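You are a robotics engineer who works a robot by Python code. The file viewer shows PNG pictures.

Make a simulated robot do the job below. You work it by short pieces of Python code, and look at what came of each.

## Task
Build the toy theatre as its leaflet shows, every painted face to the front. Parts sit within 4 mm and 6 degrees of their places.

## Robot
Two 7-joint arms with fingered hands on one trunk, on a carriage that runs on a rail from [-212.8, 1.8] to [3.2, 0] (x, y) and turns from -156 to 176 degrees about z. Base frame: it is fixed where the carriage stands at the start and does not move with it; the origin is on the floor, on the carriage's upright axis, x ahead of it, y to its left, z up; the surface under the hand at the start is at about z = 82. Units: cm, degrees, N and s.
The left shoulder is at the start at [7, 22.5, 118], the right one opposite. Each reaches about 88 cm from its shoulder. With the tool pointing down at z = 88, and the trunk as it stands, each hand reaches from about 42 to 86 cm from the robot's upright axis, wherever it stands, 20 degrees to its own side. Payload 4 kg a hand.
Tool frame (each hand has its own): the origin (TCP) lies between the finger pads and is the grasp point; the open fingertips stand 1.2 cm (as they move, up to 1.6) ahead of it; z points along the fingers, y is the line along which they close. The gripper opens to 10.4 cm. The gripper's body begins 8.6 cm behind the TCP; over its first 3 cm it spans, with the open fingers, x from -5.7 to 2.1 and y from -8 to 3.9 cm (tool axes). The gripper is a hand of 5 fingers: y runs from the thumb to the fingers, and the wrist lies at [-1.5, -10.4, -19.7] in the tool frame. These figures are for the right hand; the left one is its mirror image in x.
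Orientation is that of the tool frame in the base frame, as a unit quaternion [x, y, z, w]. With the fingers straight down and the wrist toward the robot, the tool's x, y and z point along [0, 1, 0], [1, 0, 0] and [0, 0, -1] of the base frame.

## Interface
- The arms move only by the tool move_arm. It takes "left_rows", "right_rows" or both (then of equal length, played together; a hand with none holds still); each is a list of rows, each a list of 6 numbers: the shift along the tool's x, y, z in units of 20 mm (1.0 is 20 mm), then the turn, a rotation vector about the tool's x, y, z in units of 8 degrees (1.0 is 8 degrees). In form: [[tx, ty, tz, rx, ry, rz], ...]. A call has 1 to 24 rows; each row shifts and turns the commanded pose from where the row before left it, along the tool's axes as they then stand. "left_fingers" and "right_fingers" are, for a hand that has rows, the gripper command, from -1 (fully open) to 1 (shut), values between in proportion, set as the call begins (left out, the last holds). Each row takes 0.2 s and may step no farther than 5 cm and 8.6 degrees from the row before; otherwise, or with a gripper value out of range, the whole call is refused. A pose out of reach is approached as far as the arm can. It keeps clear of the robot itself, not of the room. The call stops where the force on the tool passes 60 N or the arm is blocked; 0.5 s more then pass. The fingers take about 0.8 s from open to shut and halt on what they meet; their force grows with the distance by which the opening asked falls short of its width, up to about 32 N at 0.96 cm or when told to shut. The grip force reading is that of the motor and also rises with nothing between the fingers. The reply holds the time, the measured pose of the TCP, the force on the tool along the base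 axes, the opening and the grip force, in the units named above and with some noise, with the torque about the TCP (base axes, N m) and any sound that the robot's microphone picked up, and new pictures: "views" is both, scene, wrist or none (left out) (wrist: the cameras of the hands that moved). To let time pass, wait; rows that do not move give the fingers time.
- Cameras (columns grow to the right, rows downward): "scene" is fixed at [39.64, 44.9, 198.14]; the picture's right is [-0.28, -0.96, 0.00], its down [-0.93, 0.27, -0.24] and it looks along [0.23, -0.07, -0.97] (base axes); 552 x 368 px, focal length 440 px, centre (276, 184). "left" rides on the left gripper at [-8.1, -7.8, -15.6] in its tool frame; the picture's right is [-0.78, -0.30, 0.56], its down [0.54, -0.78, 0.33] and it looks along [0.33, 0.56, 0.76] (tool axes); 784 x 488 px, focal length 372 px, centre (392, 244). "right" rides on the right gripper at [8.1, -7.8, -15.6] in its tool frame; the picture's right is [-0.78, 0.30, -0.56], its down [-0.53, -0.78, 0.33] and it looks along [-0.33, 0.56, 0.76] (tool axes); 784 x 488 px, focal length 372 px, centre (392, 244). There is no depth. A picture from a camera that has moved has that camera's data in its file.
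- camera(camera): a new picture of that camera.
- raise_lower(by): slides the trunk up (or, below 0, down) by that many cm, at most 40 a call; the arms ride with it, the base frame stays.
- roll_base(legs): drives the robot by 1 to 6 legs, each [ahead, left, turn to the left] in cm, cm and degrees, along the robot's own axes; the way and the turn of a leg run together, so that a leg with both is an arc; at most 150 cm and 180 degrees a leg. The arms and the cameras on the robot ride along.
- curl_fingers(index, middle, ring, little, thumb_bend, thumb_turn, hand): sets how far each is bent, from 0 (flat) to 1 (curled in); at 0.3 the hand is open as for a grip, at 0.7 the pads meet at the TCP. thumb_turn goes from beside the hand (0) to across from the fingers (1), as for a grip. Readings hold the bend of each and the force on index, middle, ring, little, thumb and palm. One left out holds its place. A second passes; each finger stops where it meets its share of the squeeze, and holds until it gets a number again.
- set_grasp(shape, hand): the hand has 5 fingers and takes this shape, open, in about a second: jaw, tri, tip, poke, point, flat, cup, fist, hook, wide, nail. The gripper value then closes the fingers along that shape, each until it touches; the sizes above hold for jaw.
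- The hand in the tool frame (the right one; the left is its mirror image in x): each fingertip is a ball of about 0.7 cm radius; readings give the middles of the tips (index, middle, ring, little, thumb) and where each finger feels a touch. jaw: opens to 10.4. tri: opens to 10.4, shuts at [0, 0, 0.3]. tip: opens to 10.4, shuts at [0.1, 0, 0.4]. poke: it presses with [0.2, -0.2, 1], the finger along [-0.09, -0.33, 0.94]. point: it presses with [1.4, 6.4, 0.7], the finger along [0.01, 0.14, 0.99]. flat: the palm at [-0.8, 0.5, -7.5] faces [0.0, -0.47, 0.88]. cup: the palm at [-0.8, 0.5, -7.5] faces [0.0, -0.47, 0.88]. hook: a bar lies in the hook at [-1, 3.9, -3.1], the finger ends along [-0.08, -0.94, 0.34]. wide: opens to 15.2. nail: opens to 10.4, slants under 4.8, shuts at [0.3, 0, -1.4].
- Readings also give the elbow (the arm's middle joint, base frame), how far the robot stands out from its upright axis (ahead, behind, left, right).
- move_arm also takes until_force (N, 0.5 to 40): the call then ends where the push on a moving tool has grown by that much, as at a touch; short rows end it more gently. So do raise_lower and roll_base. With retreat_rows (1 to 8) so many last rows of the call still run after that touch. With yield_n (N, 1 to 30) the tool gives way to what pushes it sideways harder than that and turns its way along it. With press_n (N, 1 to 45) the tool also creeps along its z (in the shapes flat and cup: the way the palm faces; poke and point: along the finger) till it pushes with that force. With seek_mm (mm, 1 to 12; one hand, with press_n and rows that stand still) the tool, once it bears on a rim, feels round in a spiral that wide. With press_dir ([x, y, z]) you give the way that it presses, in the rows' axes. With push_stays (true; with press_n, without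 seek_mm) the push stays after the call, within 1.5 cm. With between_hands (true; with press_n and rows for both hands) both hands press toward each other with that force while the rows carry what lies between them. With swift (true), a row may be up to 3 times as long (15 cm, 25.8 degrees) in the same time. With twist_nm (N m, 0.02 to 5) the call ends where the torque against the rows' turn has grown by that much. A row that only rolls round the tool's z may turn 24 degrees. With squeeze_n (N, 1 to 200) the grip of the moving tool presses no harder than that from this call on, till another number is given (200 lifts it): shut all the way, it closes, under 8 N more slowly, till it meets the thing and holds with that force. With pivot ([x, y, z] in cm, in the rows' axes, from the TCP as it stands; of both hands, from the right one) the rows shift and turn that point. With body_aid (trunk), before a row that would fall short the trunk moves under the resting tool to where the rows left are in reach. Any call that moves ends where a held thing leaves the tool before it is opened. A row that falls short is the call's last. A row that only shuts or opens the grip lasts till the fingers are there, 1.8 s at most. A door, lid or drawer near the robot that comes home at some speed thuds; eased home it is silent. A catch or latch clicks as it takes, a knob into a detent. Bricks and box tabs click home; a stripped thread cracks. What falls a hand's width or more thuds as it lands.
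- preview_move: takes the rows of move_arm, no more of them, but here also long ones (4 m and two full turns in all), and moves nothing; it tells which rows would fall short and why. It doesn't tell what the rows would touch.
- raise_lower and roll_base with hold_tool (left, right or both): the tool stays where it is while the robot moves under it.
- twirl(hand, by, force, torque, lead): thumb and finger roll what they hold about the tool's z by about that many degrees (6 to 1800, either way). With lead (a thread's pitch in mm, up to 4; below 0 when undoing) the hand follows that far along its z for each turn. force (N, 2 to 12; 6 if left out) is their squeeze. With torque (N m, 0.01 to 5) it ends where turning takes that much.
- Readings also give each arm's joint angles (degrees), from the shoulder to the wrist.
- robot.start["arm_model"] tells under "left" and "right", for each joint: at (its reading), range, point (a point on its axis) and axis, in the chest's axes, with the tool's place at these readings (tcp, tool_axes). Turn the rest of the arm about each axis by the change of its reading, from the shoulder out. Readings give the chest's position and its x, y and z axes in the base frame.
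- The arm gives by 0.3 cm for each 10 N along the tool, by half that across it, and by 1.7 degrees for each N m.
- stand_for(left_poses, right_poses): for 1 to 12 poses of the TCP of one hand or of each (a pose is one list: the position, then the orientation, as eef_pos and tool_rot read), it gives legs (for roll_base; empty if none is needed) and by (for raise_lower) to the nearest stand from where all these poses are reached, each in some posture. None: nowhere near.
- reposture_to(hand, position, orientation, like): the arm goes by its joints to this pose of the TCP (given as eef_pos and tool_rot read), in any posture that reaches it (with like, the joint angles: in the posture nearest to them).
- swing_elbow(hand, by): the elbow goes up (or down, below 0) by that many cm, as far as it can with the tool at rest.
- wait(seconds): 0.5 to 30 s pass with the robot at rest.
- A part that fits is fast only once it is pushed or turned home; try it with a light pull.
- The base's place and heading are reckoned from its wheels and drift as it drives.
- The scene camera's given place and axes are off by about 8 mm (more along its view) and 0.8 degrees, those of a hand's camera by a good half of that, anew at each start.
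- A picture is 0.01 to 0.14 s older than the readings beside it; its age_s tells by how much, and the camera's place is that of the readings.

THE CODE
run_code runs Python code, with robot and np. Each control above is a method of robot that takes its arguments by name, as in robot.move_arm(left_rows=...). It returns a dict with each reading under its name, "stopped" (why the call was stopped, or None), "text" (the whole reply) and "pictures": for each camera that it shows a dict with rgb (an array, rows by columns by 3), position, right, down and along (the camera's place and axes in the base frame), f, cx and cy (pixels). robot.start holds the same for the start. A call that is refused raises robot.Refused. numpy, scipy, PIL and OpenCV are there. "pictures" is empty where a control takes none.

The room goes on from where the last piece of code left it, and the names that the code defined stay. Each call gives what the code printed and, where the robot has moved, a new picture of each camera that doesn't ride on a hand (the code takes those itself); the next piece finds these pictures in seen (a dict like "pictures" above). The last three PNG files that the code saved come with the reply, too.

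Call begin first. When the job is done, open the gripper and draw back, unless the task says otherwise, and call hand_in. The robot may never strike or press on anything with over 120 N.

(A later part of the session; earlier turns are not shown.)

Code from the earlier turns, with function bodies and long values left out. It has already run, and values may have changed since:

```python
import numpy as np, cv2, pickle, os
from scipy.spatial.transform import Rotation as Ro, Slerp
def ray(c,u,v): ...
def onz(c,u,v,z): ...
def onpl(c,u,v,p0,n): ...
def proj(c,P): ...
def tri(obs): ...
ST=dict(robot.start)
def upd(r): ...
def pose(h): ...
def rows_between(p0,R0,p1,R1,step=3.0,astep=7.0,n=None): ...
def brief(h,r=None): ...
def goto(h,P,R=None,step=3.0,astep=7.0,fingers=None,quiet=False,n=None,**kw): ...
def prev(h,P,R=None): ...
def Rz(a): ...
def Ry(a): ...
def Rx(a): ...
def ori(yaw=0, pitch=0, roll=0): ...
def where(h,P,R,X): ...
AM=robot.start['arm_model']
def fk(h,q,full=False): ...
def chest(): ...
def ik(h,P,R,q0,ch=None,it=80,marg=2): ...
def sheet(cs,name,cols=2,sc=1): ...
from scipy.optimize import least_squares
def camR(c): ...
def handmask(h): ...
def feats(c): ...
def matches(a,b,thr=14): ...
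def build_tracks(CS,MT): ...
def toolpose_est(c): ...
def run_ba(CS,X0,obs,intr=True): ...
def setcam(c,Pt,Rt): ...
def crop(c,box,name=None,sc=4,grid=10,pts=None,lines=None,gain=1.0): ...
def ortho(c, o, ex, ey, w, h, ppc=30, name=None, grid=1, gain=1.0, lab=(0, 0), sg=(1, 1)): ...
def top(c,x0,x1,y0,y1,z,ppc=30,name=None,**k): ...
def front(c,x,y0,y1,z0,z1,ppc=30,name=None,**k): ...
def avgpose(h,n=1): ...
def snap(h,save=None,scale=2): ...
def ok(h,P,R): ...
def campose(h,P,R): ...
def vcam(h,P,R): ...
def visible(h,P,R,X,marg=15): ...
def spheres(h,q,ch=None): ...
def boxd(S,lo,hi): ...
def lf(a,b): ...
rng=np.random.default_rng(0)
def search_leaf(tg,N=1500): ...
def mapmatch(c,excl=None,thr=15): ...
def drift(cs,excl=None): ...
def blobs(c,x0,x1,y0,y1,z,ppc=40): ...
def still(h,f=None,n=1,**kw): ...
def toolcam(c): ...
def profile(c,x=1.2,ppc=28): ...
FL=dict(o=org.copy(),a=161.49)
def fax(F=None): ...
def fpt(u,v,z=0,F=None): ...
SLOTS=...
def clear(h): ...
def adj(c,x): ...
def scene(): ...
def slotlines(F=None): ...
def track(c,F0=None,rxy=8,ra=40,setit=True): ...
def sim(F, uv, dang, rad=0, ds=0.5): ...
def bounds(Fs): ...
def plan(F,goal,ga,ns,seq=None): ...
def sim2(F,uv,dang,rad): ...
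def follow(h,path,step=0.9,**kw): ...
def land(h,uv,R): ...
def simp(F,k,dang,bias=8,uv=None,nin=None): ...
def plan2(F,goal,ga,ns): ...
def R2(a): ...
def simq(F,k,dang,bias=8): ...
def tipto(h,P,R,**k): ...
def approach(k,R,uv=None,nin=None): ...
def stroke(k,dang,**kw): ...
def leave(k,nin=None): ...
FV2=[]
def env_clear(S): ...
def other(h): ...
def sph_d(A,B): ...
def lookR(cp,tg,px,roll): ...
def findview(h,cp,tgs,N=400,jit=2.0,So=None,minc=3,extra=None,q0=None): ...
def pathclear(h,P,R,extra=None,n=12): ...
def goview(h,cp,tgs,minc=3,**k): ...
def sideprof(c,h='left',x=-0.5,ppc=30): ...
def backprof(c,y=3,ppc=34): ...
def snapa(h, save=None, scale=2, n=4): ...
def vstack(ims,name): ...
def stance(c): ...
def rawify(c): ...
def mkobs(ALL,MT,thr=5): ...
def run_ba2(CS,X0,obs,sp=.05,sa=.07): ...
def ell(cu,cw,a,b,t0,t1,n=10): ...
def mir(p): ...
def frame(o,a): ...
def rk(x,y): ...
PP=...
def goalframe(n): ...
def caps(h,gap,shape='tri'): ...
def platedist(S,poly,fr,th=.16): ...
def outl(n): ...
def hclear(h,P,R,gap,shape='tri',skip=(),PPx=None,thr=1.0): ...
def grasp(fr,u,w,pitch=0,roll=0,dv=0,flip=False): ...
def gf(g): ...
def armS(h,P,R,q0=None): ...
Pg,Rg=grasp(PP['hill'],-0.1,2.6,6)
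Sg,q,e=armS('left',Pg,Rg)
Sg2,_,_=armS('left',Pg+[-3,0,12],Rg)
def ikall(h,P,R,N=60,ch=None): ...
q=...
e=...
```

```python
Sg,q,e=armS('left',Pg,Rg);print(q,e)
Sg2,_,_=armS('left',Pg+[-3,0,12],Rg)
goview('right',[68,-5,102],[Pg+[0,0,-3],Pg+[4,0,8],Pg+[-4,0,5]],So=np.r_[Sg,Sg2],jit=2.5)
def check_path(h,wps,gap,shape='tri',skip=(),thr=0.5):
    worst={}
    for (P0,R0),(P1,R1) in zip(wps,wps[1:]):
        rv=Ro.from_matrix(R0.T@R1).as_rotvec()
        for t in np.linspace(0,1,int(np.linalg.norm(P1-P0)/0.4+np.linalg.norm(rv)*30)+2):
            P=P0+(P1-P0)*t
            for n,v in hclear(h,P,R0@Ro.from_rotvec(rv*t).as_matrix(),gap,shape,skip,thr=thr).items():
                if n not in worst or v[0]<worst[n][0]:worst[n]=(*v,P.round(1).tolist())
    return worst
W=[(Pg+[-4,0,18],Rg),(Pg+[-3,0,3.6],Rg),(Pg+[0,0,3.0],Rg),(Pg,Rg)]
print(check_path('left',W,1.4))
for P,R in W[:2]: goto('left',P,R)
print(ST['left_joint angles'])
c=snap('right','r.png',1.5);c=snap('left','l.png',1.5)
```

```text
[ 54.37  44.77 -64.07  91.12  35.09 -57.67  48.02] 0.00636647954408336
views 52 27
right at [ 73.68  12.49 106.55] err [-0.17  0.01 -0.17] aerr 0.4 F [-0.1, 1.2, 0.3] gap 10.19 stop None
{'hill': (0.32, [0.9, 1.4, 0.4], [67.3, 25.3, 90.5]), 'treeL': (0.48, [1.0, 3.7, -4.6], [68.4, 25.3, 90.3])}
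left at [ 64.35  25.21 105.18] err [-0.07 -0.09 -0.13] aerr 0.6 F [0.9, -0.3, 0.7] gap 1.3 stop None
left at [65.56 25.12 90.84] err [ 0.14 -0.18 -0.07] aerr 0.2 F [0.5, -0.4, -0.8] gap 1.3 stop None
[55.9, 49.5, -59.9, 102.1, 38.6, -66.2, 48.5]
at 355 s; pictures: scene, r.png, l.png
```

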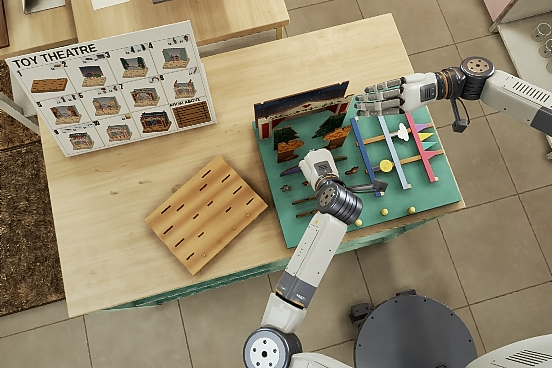

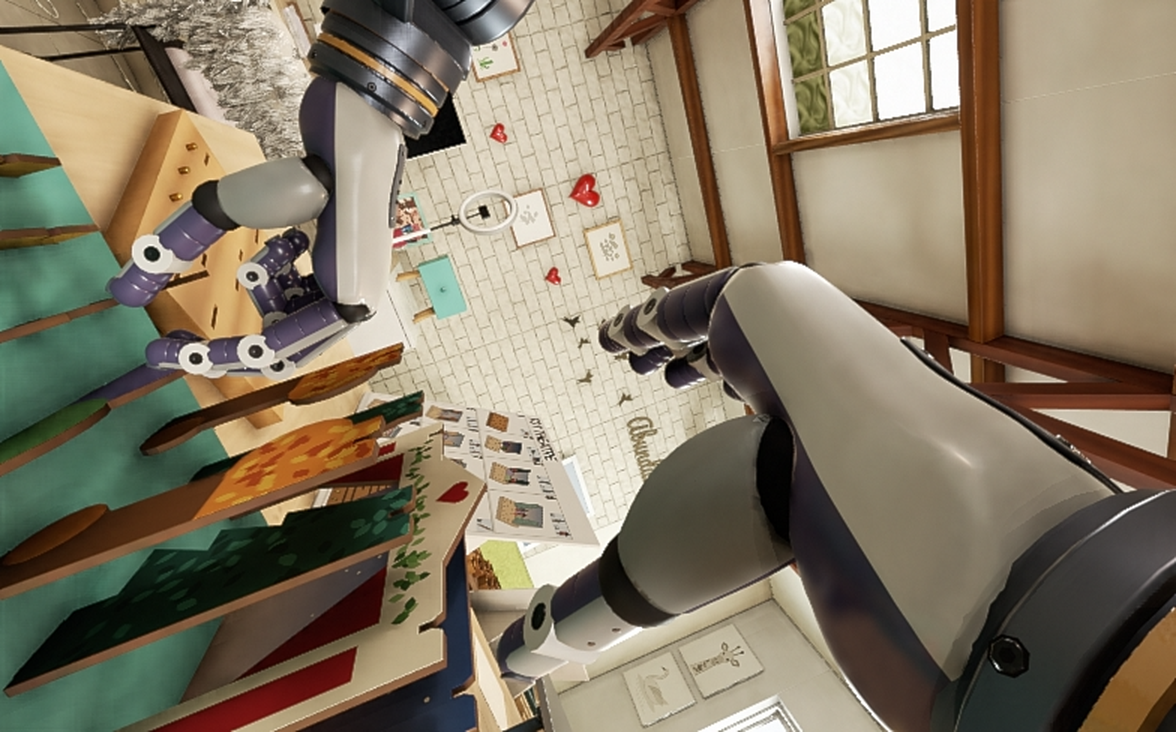

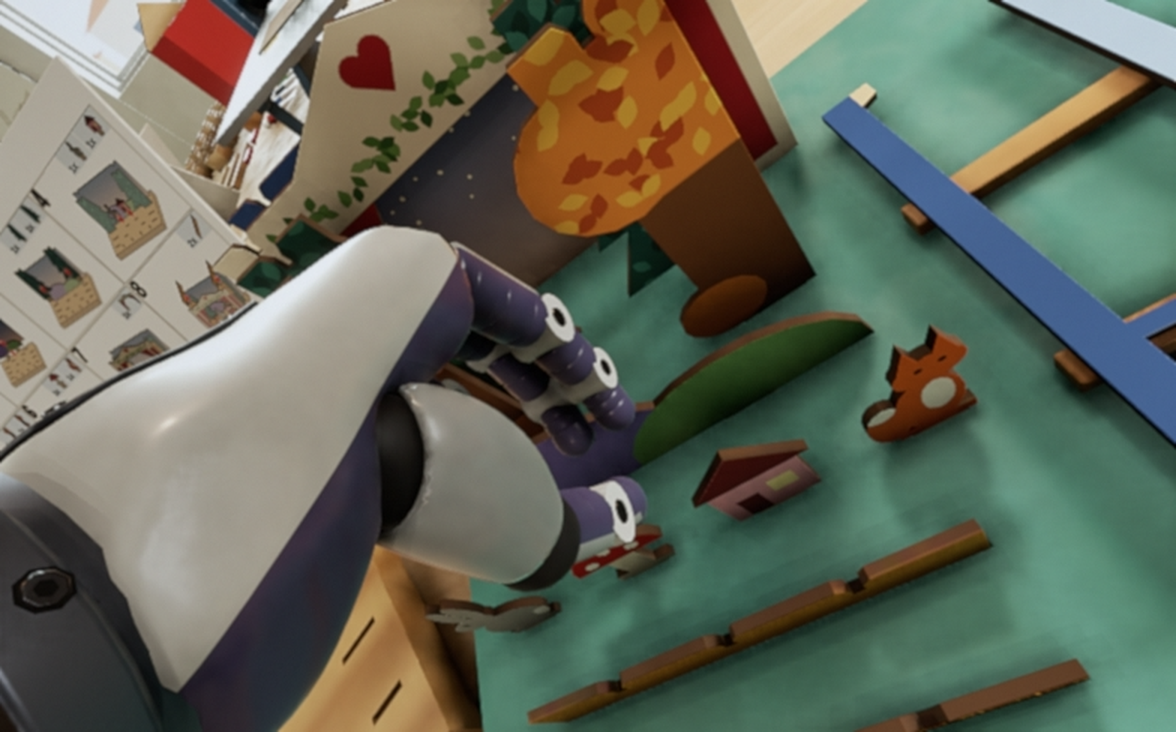

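```python
def mpose(h,n=3):
    Ps=[];Rs=[]
    for i in range(n):
        upd(robot.wait(seconds=0.5));P,R=pose(h);Ps.append(P);Rs.append(R)
    return np.mean(Ps,0),Ro.from_matrix(Rs).mean().as_matrix()
def delta(h,dP,dR=None,n=1,R0=None,**kw):
    R0=pose(h)[1] if R0 is None else R0
    rows=rows_between(np.zeros(3),R0,np.array(dP,float),R0 if dR is None else dR@R0,n=n)
    return upd(robot.move_arm(**{h+'_rows':rows},**kw))
def fine(h,P,R,tol=0.05,it=3,quiet=False):
    for i in range(it+1):
        P0,R0=mpose(h);e=np.array(P)-P0;ea=np.degrees(np.linalg.norm(Ro.from_matrix(R0.T@R).as_rotvec()))
        if (np.linalg.norm(e)<tol*1.5 and ea<0.2) or i==it:break
        delta(h,e,R@R0.T,n=max(2,int(np.linalg.norm(e)/1)+1,int(ea/4)+1),R0=R0)
    if not quiet:print('fine',h,P0,'err',-e,'aerr %.2f'%ea,'it',i,'F',ST[h+'_contact_force'],ST[h+'_finger forces'])
    return P0,R0
fine('left',*W[1])
goto('left',*W[2],step=0.7);fine('left',*W[2])
c=snap('right');crop(c,(0,60,330,400),'r.png',3.5)
r=goto('left',Pg,Rg,step=0.5,until_force=3);brief('left')
c=snap('right');crop(c,(0,60,330,400),'r2.png',3.5);c=snap('left','l.png',1.5)
```

```text
fine left [65.27 25.42 90.96] err [-0.15  0.12  0.05] aerr 0.40 it 3 F [1.1, 0.8, 0.4] [0.0, 0.1, 0.0, 0.0, 0.0, 0.0]
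left at [68.48 25.24 90.12] err [ 0.06 -0.06 -0.19] aerr 0.5 F [0.2, 0.6, -0.5] gap 1.29 stop None
fine left [68.33 25.36 90.39] err [-0.09  0.06  0.08] aerr 0.43 it 3 F [-0.8, 0.1, -0.4] [0.0, 0.0, 0.0, 0.1, 0.1, 0.0]
left at [68.66 25.19 87.22] err [ 0.24 -0.11 -0.09] aerr 0.2 F [0.2, 0.3, 0.1] gap 1.29 stop None
left pos [68.66 25.19 87.22] F [0.2, 0.3, 0.1] M [-0.02, -0.01, 0.01] gap 1.29 ff [0.0, 0.1, 0.0, 0.0, 0.0, 0.0] stop None
at 374 s; pictures: scene, r.png, r2.png, l.png
```

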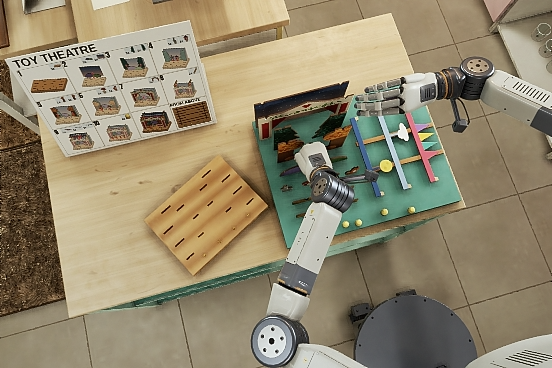

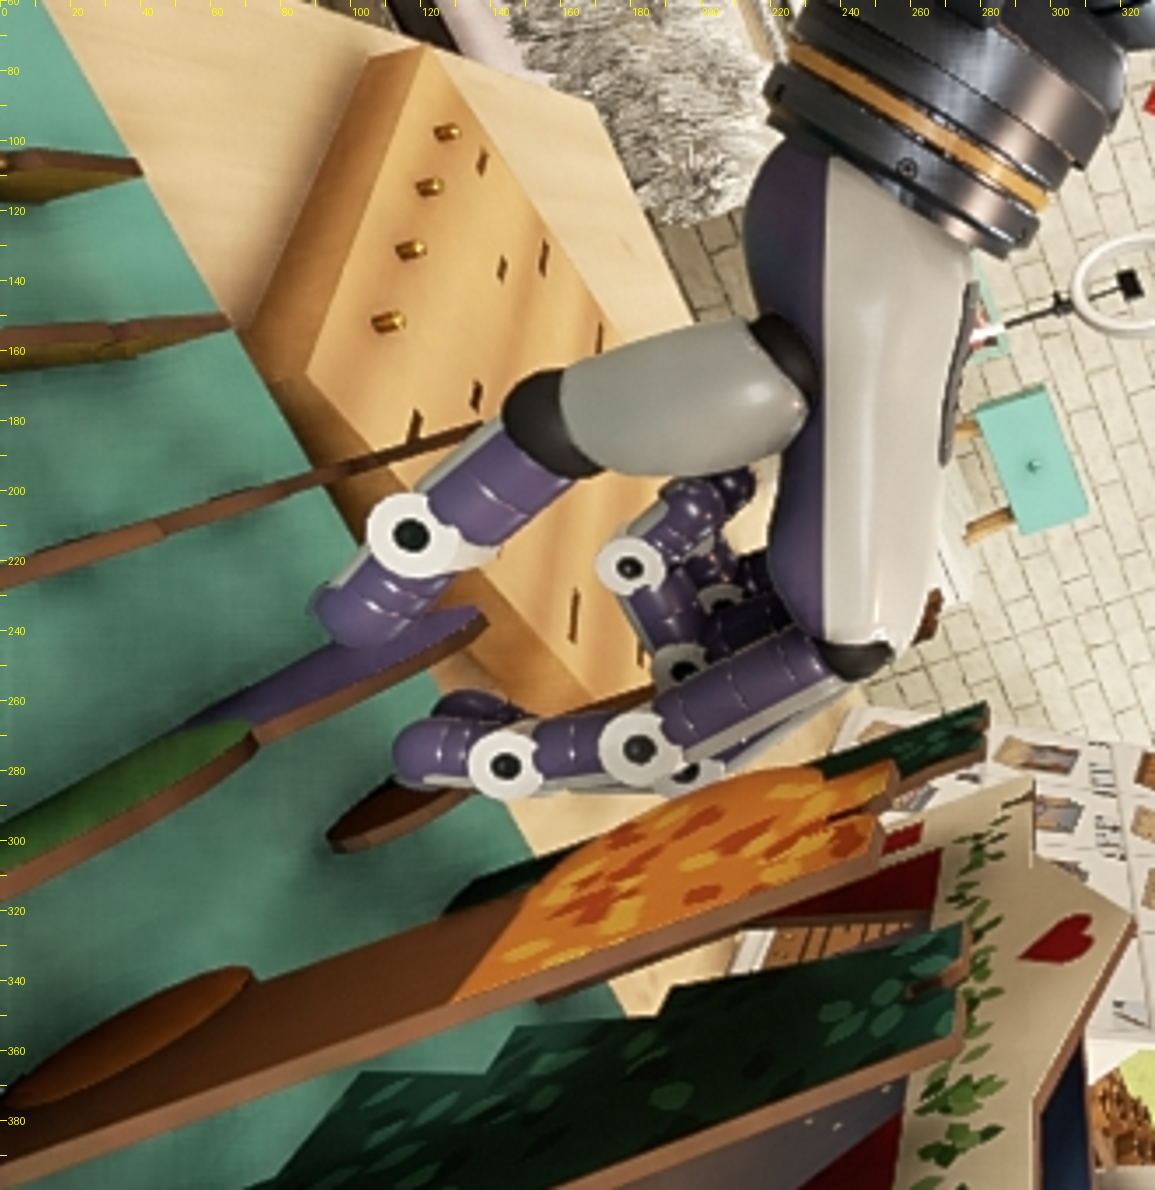

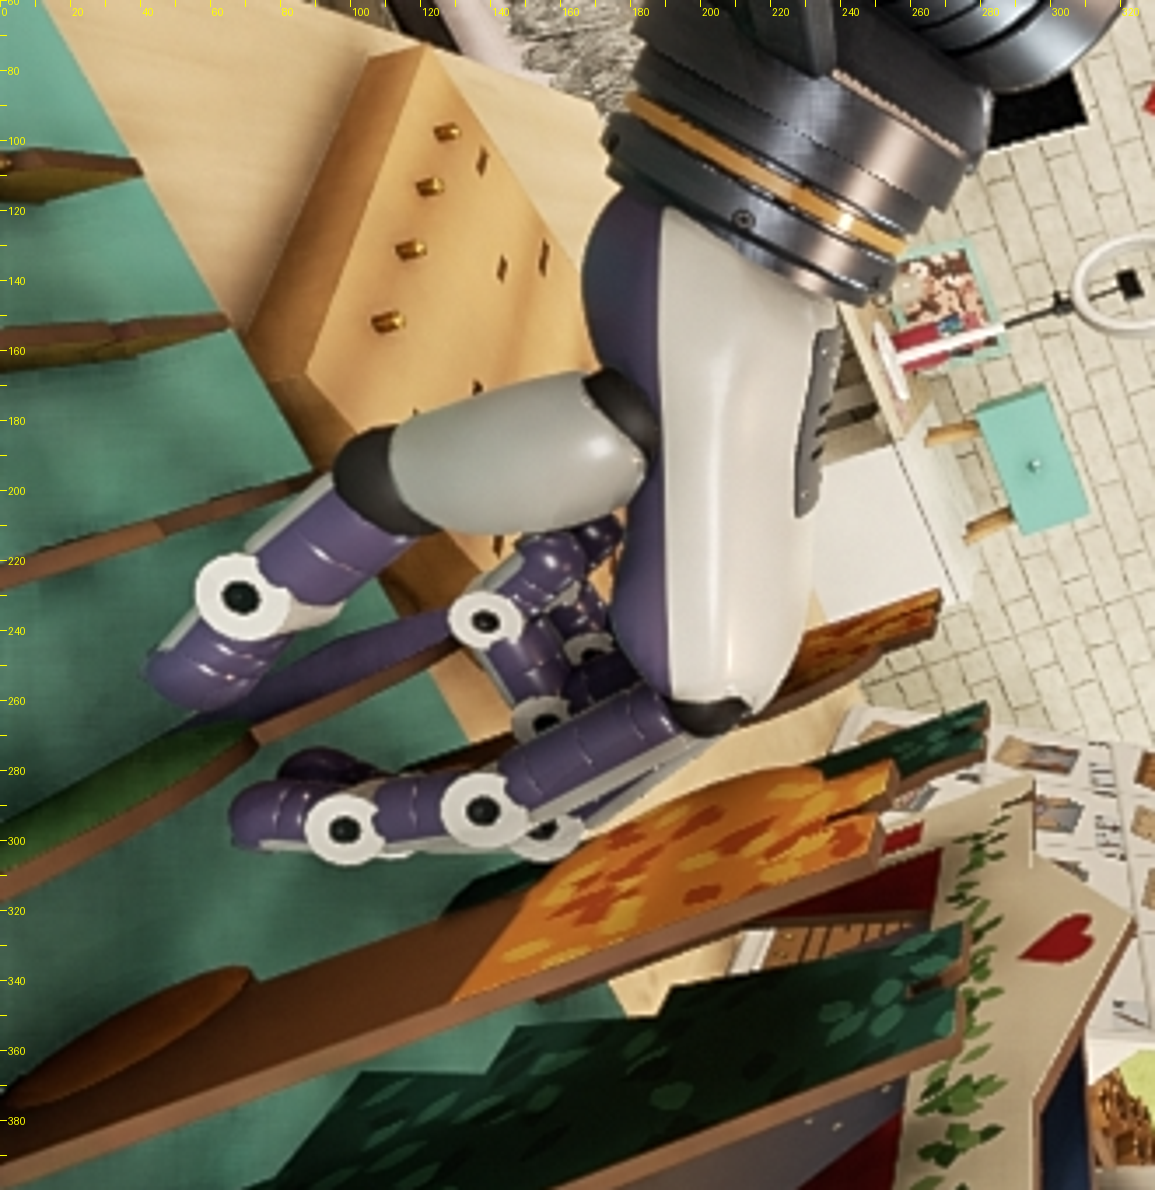

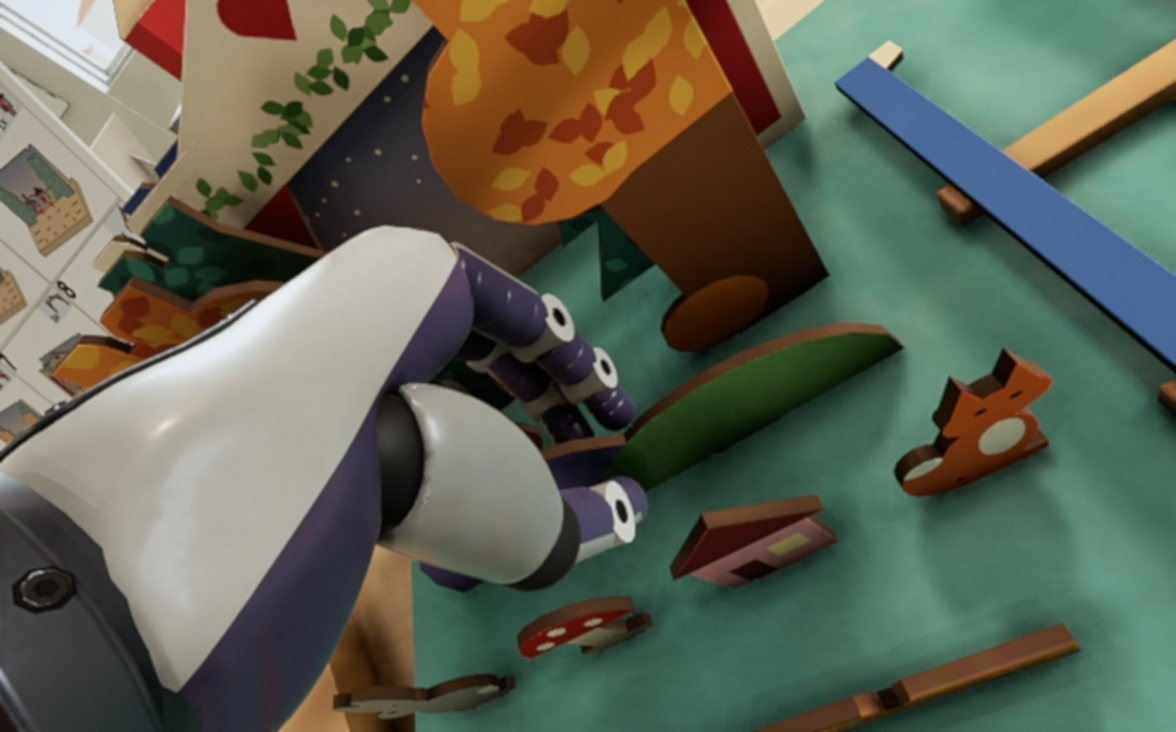

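```python
P0,R0=mpose('left');print(P0-Pg)
delta('left',(Pg-P0)*0.7,n=2);P0,R0=mpose('left');print(P0-Pg)
r=still('left',1,4,squeeze_n=15);r=still('left',None,4);brief('left');print(r['left_fingertips'],r['left_finger_force'])
print(r['text'])
for k in range(3):
    r=delta('left',[0,0,0.9],n=3,until_force=8);brief('left')
    if r['stopped']:break
c=snap('right');crop(c,(0,60,330,400),'r2.png',3.5);c=snap('left','l.png',1.5)
```

```text
[ 0.24 -0.11 -0.05]
[ 0.02  0.09 -0.06]
left pos [68.42 25.39 87.23] F [-0.4, -0.9, 0.4] M [0.02, 0.03, 0.0] gap 0.0 ff [7.7, 7.6, 0.0, 0.0, 15.3, 0.1] stop None
[[-0.86, 0.58, 0.47], [0.96, 0.58, 0.38], [2.55, -0.42, -6.54], [3.7, -0.58, -7.03], [-0.03, -0.69, 0.33]] 15.2
clock: 380.5
left_eef_pos: [68.42, 25.39, 87.23]
left_tool_rot: [0.71, 0.703, 0.036, 0.038]
left_contact_force: [-0.4, -0.9, 0.4]
left_mean force: [-0.24, -0.1, 0.21]
left_moment: [0.02, 0.03, 0.0]
left_finger_gap: 0.0
left_finger_force: 15.2
left_shape: tri
left_bend: [0.69, 0.7, 1.0, 1.0, 0.7, 1.0]
left_finger forces: [7.7, 7.6, 0.0, 0.0, 15.3, 0.1]
left_fingertips: [[-0.86, 0.58, 0.47], [0.96, 0.58, 0.38], [2.55, -0.42, -6.54], [3.7, -0.58, -7.03], [-0.03, -0.69, 0.33]]
left_touch: [[-0.92, 0.18, 0.37], [0.87, 0.21, 0.33], -, -, [0.05, -0.19, 0.32]]
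left_joint angles: [55.2, 45.3, -61.7, 93.0, 36.9, -60.6, 46.3]
left_elbow: [30.12, 46.02, 104.58]
right_eef_pos: [73.66, 12.43, 106.57]
right_tool_rot: [-0.115, 0.863, 0.395, 0.292]
right_contact_force: [0.4, -0.4, -0.5]
right_mean force: [-0.01, -0.03, 0.0]
right_moment: [0.02, 0.0, 0.03]
right_finger_gap: 10.19
right_finger_force: 0.0
right_shape: jaw
right_bend: [0.31, 0.3, 0.3, 0.31, 0.3, 0.97]
right_finger forces: [0.0, 0.0, 0.0, 0.0, 0.0, 0.0]
right_fingertips: [[0.69, 5.81, 0.33], [-1.14, 5.91, 0.44], [-2.62, 6.01, 0.01], [-4.35, 5.72, -1.98], [-0.04, -6.0, 0.11]]
right_joint angles: [96.1, 6.6, -126.5, 44.6, -138.0, -55.4, -148.7]
right_elbow: [44.51, -23.84, 120.88]
left joints allow a turn about the tool's z of: [130.0, -100.0]
trunk travel left (down, up): [-68.0, 26.0]
robot x, y, heading: [2.91, 0.14, 1.3]
stands out: [74.9, 238.1, 53.3, 32.9]
chest position: [3.0, -0.03, 118.5]
chest axes: [[0.9997, 0.0224, 0.0], [-0.0224, 0.9997, 0.0], [0.0, 0.0, 1.0]]
left pos [68.39 25.45 88.25] F [0.4, 0.0, 0.1] M [-0.04, -0.01, 0.0] gap 0.0 ff [8.0, 7.4, 0.1, 0.0, 15.2, 0.1] stop None
left pos [68.36 25.34 89.15] F [0.1, 0.3, -0.2] M [-0.01, -0.01, 0.0] gap 0.0 ff [7.7, 7.5, 0.1, 0.1, 15.1, 0.0] stop None
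left pos [68.37 25.49 89.96] F [0.2, -0.2, -0.7] M [0.02, 0.02, 0.01] gap 0.0 ff [8.2, 6.5, 0.0, 0.1, 14.5, 0.1] stop None
at 384 s; pictures: scene, r2.png, l.png
```

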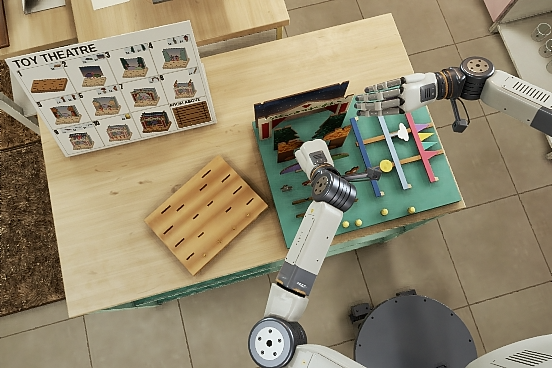

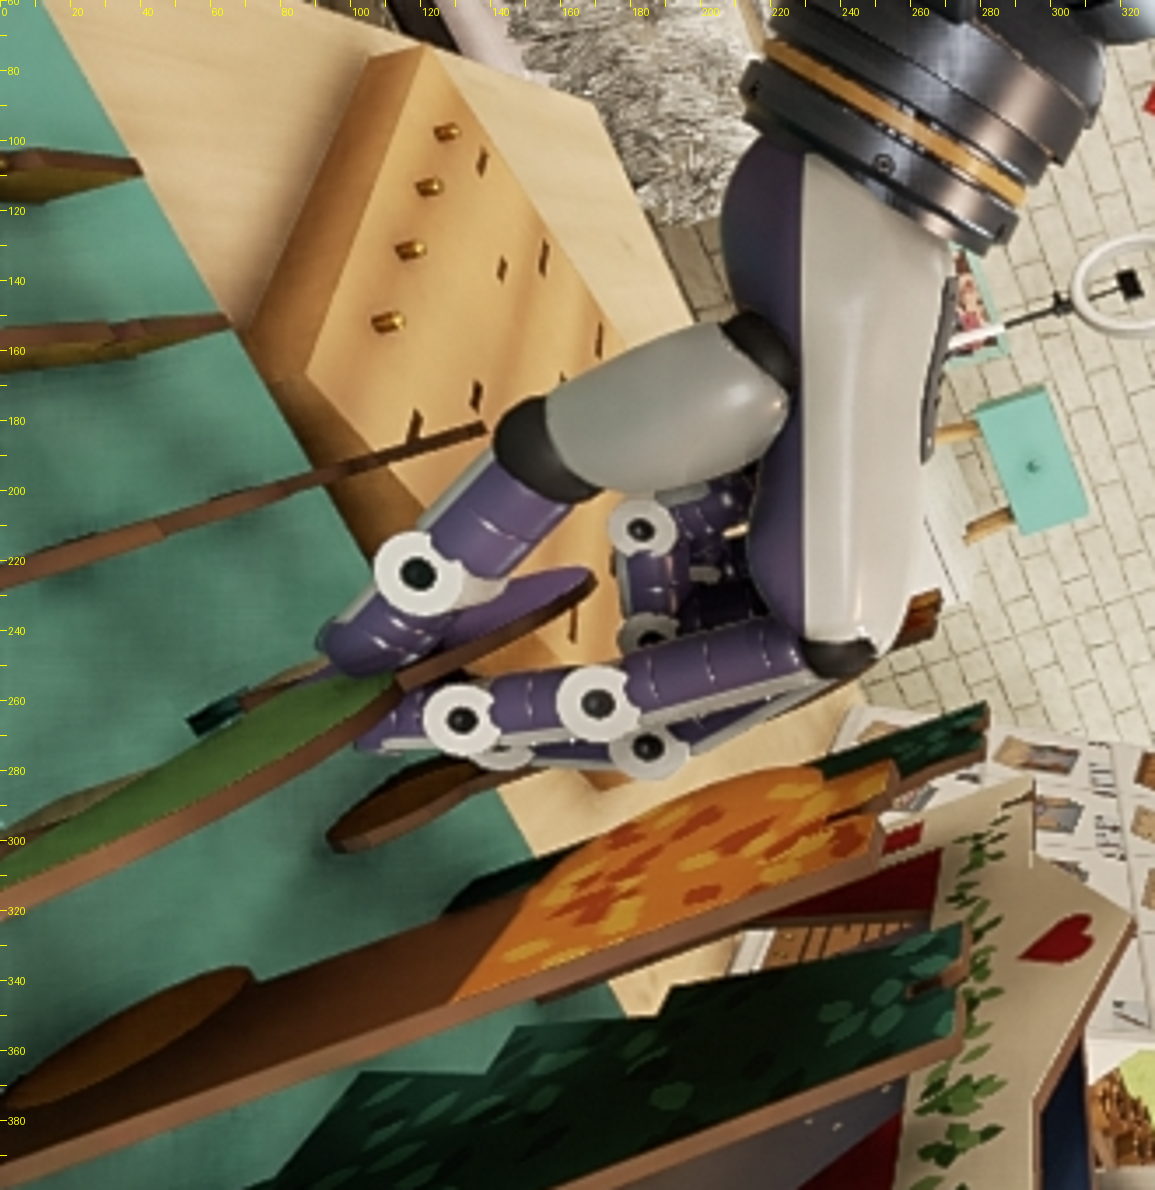

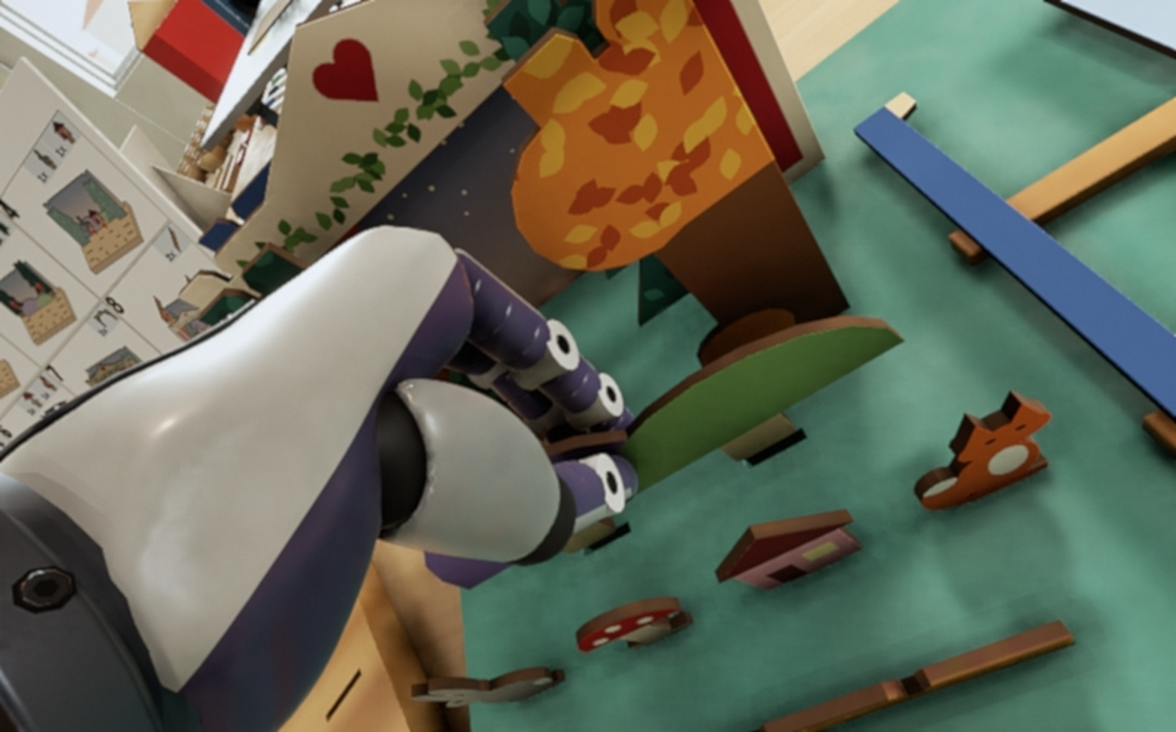

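```python
W=[pose('left'),(Pg+[-1.5,0,4],Rg),(Pg+[-2,0,10],Rg),(Pg+[-6,0,14],Rg)]
print(check_path('left',W,0.3,skip=['hill']))
for P,R in W[1:]: goto('left',P,R,step=1.5)
goto('right',[68,2,114],step=2.5)
goto('left',[56,42,102],ori(15,6));
goto('right',[56,0,114],ori(45,25));print(ST['right_joint angles'],ST['left_joint angles'])
```

```text
{'treeL': (0.44, [1.0, 3.5, -5.0], [68.4, 25.5, 90.0])}
left at [66.94 25.32 91.29] err [ 0.02  0.02 -0.02] aerr 0.4 F [-0.8, 0.0, -0.2] gap 0.0 stop None
left at [66.2  25.33 97.44] err [-0.22  0.03  0.13] aerr 0.4 F [0.9, 0.6, -0.3] gap 0.0 stop None
left at [ 62.59  25.03 101.24] err [ 0.17 -0.27 -0.07] aerr 0.2 F [0.0, 0.4, -1.1] gap 0.0 stop None
right at [ 68.13   1.95 114.04] err [ 0.13 -0.05  0.04] aerr 0.0 F [-1.2, -0.1, 0.6] gap 10.19 stop None
left at [ 55.99  42.1  101.84] err [-0.01  0.1  -0.16] aerr 0.2 F [0.6, 0.3, -0.1] gap 0.0 stop None
right at [ 55.95  -0.09 113.86] err [-0.05 -0.09 -0.14] aerr 0.2 F [0.0, 0.3, 0.2] gap 10.19 stop None
[118.0, 44.3, -105.1, 120.8, -118.3, 35.5, -123.2] [56.8, 79.0, -48.8, 116.0, 55.9, -71.4, 50.7]
at 393 s; pictures: scene
```

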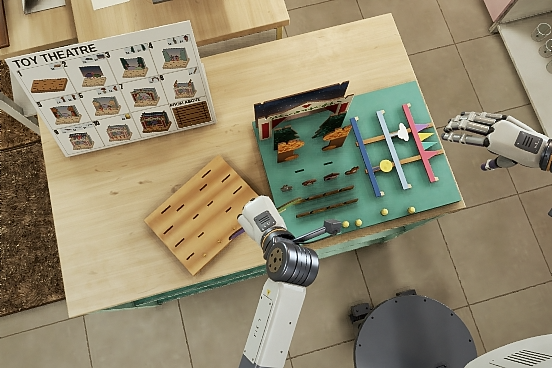

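```python
FL.update(o=np.array([65.12,56.42,84.4]),a=27.67)
Ph,Rh=grasp(goalframe('hill'),-0.1,2.6,6)
goto('left',Ph+[0,0,10],Rh);goto('left',Ph+[0,0,6],Rh);print(ST['left_joint angles'])
TG=[fpt(-9.5,4.5,0),fpt(9.5,4.5,0),fpt(0,4.5,10),fpt(8,-7,0),fpt(-4,-5,0)]
goview('right',[52,27,102],TG,jit=2.5,minc=3.5)
cr=snapa('right','r.png',2);cl=snapa('left','l.png',2);print(cr['position'],ST['right_joint angles'])
```

```text
left at [68.95 58.71 97.49] err [-0.08  0.13  0.14] aerr 0.4 F [0.9, 0.3, -0.2] gap 0.0 stop None
left at [69.28 58.45 93.28] err [ 0.25 -0.13 -0.07] aerr 0.3 F [-1.0, -0.5, 0.0] gap 0.0 stop None
[60.5, 59.9, -52.1, 65.9, 50.3, -56.5, 32.7]
views 10 6
right at [ 65.66  34.06 102.92] err [ 0.09 -0.04 -0.15] aerr 0.4 F [-0.1, 0.4, 0.4] gap 10.19 stop None
[ 51.53  20.38 104.74] [78.1, -8.9, -91.8, 51.6, -145.4, -11.1, -143.0]
at 404 s; pictures: scene, r.png, l.png
```

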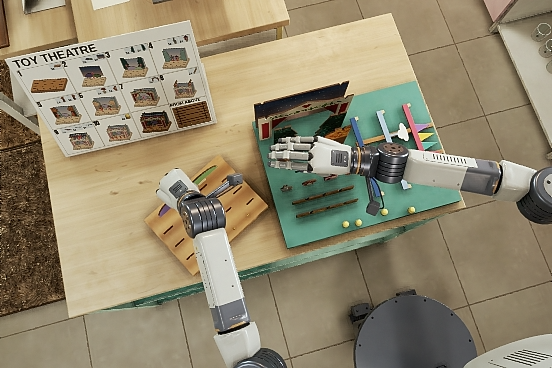

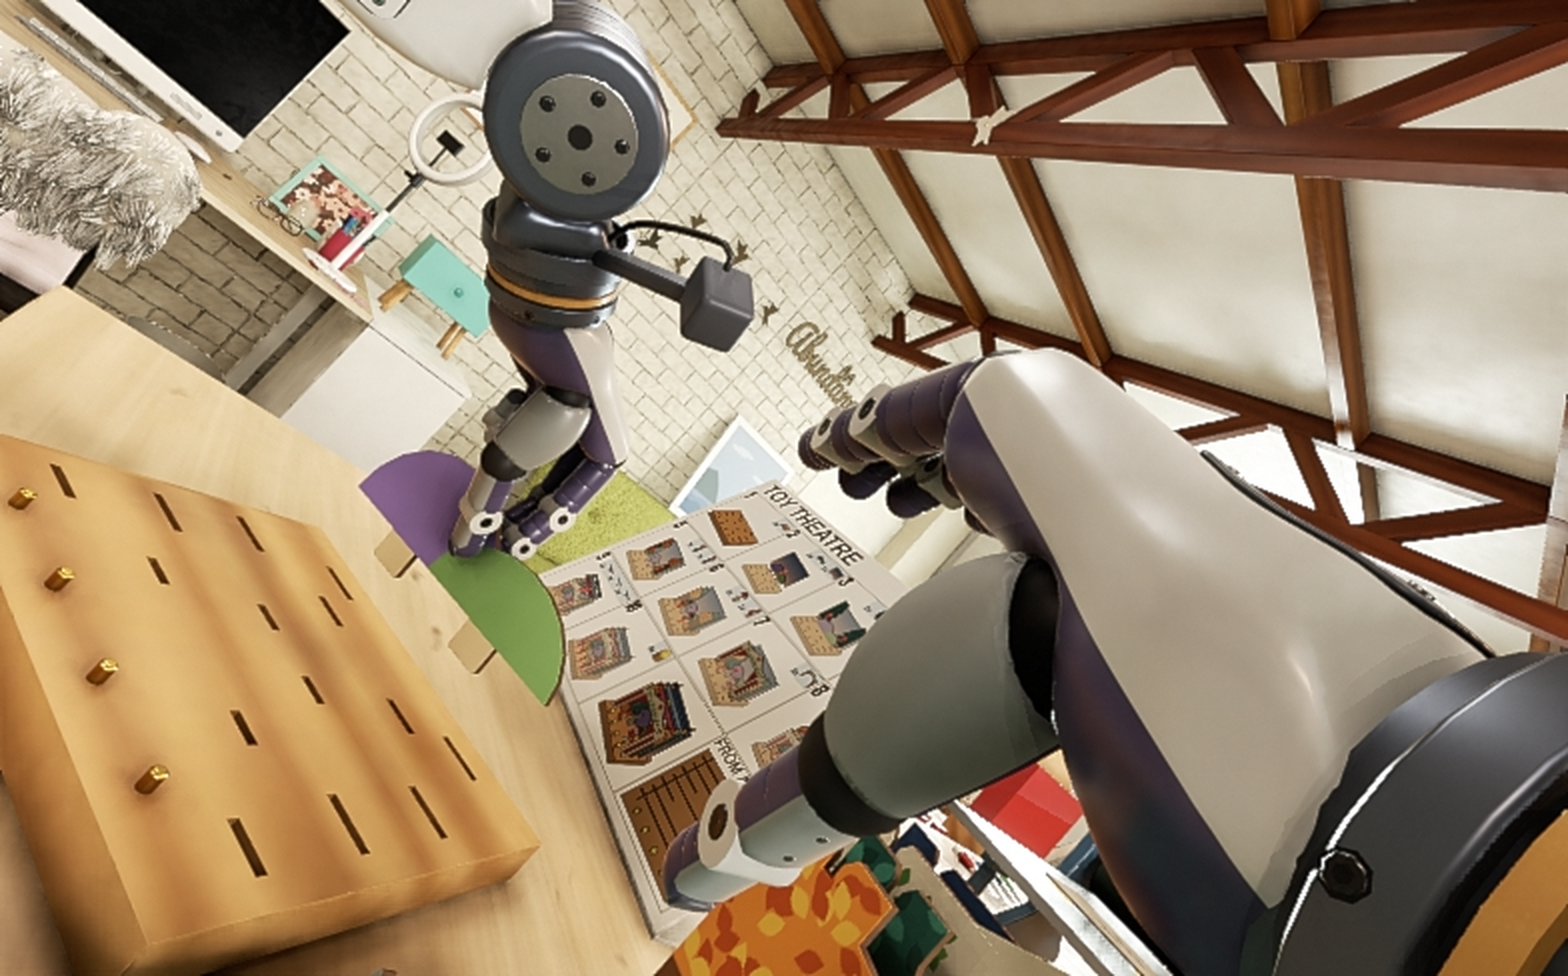

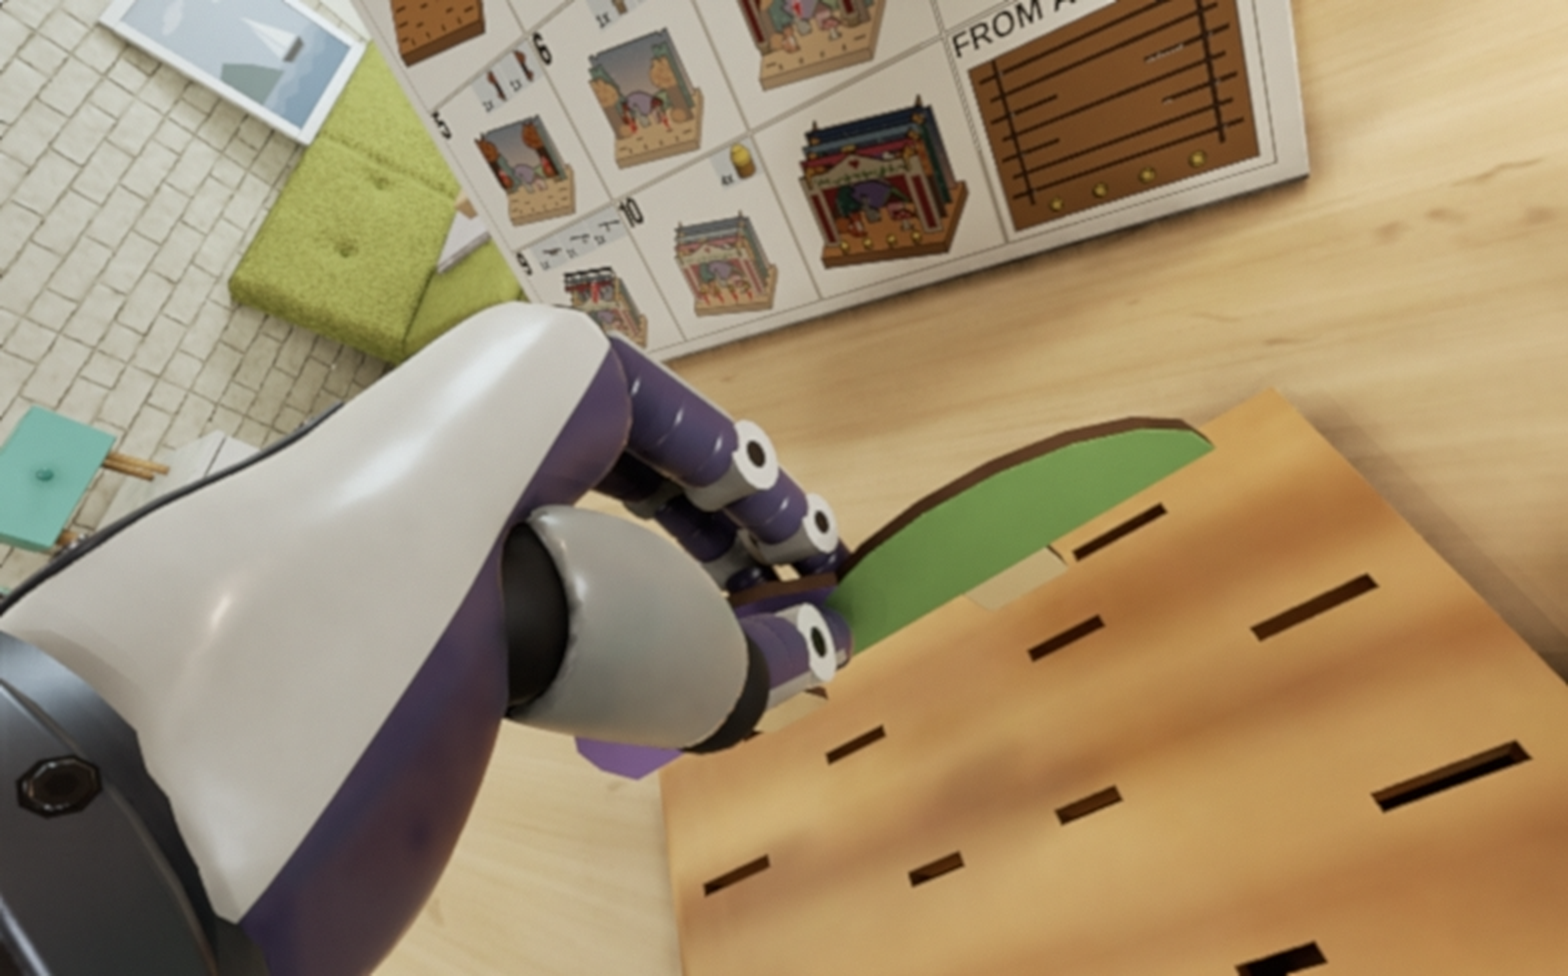

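```python
def slotobs(c,F=None,skip=()):
    out=[];U,V=fax(F);ppc=30
    for i,(u,v,l) in enumerate(SLOTS):
        if i in skip:continue
        o=fpt(u-l/2-.7,v+.8,0,F);cs=proj(c,[o,o+U*(l+1.4),o-V*1.6,o+U*(l+1.4)-V*1.6])
        if (cs<2).any() or (cs>[c['rgb'].shape[1]-2,c['rgb'].shape[0]-2]).any():continue
        g=ortho(c,o,U,-V,l+1.4,1.6,ppc,grid=0)[...,0].astype(float)
        bd=np.r_[g[0],g[-1],g[:,0],g[:,-1]];bg=np.median(bd)
        if bg<90 or bd.min()<bg*.68:continue
        lo=np.percentile(g,8)
        if lo>bg*.62:continue
        w=np.clip((bg*.82-g)/(bg*.82-max(lo,bg*.5)+1e-6),0,1);yy,xx=np.mgrid[:g.shape[0],:g.shape[1]]
        mx,my=(w*xx).sum()/w.sum(),(w*yy).sum()/w.sum();L=np.sqrt(12*(w*(xx-mx)**2).sum()/w.sum())/ppc;Wd=np.sqrt(12*(w*(yy-my)**2).sum()/w.sum())/ppc
        if abs(L-l)>.22 or not .25<Wd<.62:continue
        out.append((i,proj(c,o+U*(mx+.5)/ppc-V*(my+.5)/ppc)[0],L,Wd))
    return out
def adjtool(c,x):
    d=dict(c);setcam(d,c['TP']+x[:3],Ro.from_rotvec(np.radians(x[3:6])).as_matrix()@c['TR']);return d
STATIC=lambda X:~(((X[:,0]>46)&(X[:,0]<86.5)&(X[:,1]>-11)&(X[:,1]<80)&(X[:,2]>82.4)&(X[:,2]<125))|((X[:,0]<62)&(np.abs(X[:,1])<70)&(X[:,2]>90)))
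def register(cs,skip=(),move=True,usemap=True,verbose=True):
    # joint fit: small pose corrections of the views and the floor's pose
    O=[slotobs(c,None,skip) for c in cs];M=[mapmatch(c,lambda X:~STATIC(X),thr=5) if usemap else (np.zeros((0,3)),np.zeros((0,2))) for c in cs]
    def FF(x): return dict(o=FL['o']+x[:3],a=FL['a']+x[3])
    def res(x,part=False):
        F=FF(x);r=[x[:4]/([.3,.3,.01,.6] if move is True else [.02,.02,.01,.04] if move is False else move)];rs=[]
        for k,c in enumerate(cs):
            y=x[4+6*k:10+6*k];d=adjtool(c,y);r.append(y/[.06,.06,.06,.07,.07,.07])
            if O[k]: e=(proj(d,[fpt(*SLOTS[i,:2],0,F) for i,*_ in O[k]])-[o[1] for o in O[k]]).ravel();r.append(e/.2);rs.append(round(float(e.std()),2))
            if len(M[k][0]): r.append((proj(d,M[k][0])-M[k][1]).ravel()/max(.6,.08*np.sqrt(len(M[k][0]))))
        return rs if part else np.concatenate(r)
    s=least_squares(res,np.zeros(4+6*len(cs)),loss='soft_l1',f_scale=2);rs=res(s.x,True);F=FF(s.x)
    if verbose: print('reg: slots',[len(o) for o in O],'map',[len(m[0]) for m in M],'rms',rs,'floor d',s.x[:4],'views',s.x[4:].reshape(-1,6).round(2).tolist())
    FL.update(F)
    for k,c in enumerate(cs): c.update(adjtool(c,s.x[4+6*k:10+6*k]))
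register([cl,cr]+FV2,move=[.3,.3,.2,.6]);print(FL)
print([np.round(o[2:],2) for o in slotobs(FV2[0])])
a=crop(cr,(170,215,300,365),None,7);b=crop(cl,(360,195,620,395),None,4.5)
a.save('a.png');b.save('b.png')
```

```text
reg: slots [6, 14, 14, 14] map [243, 44, 184, 215] rms [0.09, 0.13, 0.05, 0.04] floor d [0.03 0.02 0.01 0.01] views [[-0.05, 0.02, -0.01, 0.02, -0.07, 0.07], [-0.02, 0.02, 0.08, 0.07, -0.09, -0.15], [-0.01, 0.0, 0.0, -0.0, -0.01, -0.0], [0.01, 0.0, 0.01, -0.02, 0.01, -0.0]]
{'o': array([65.15, 56.44, 84.41]), 'a': np.float64(27.679164840602144)}
[array([3.02, 0.41]), array([3.03, 0.38]), array([2.43, 0.4 ]), array([2.42, 0.41]), array([3.05, 0.41]), array([3.  , 0.39]), array([1.85, 0.4 ]), array([1.82, 0.4 ]), array([3.05, 0.42]), array([3.01, 0.4 ]), array([1.82, 0.41]), array([1.83, 0.42]), array([2.44, 0.42]), array([2.42, 0.41])]
at 404 s; pictures: a.png, b.png
```

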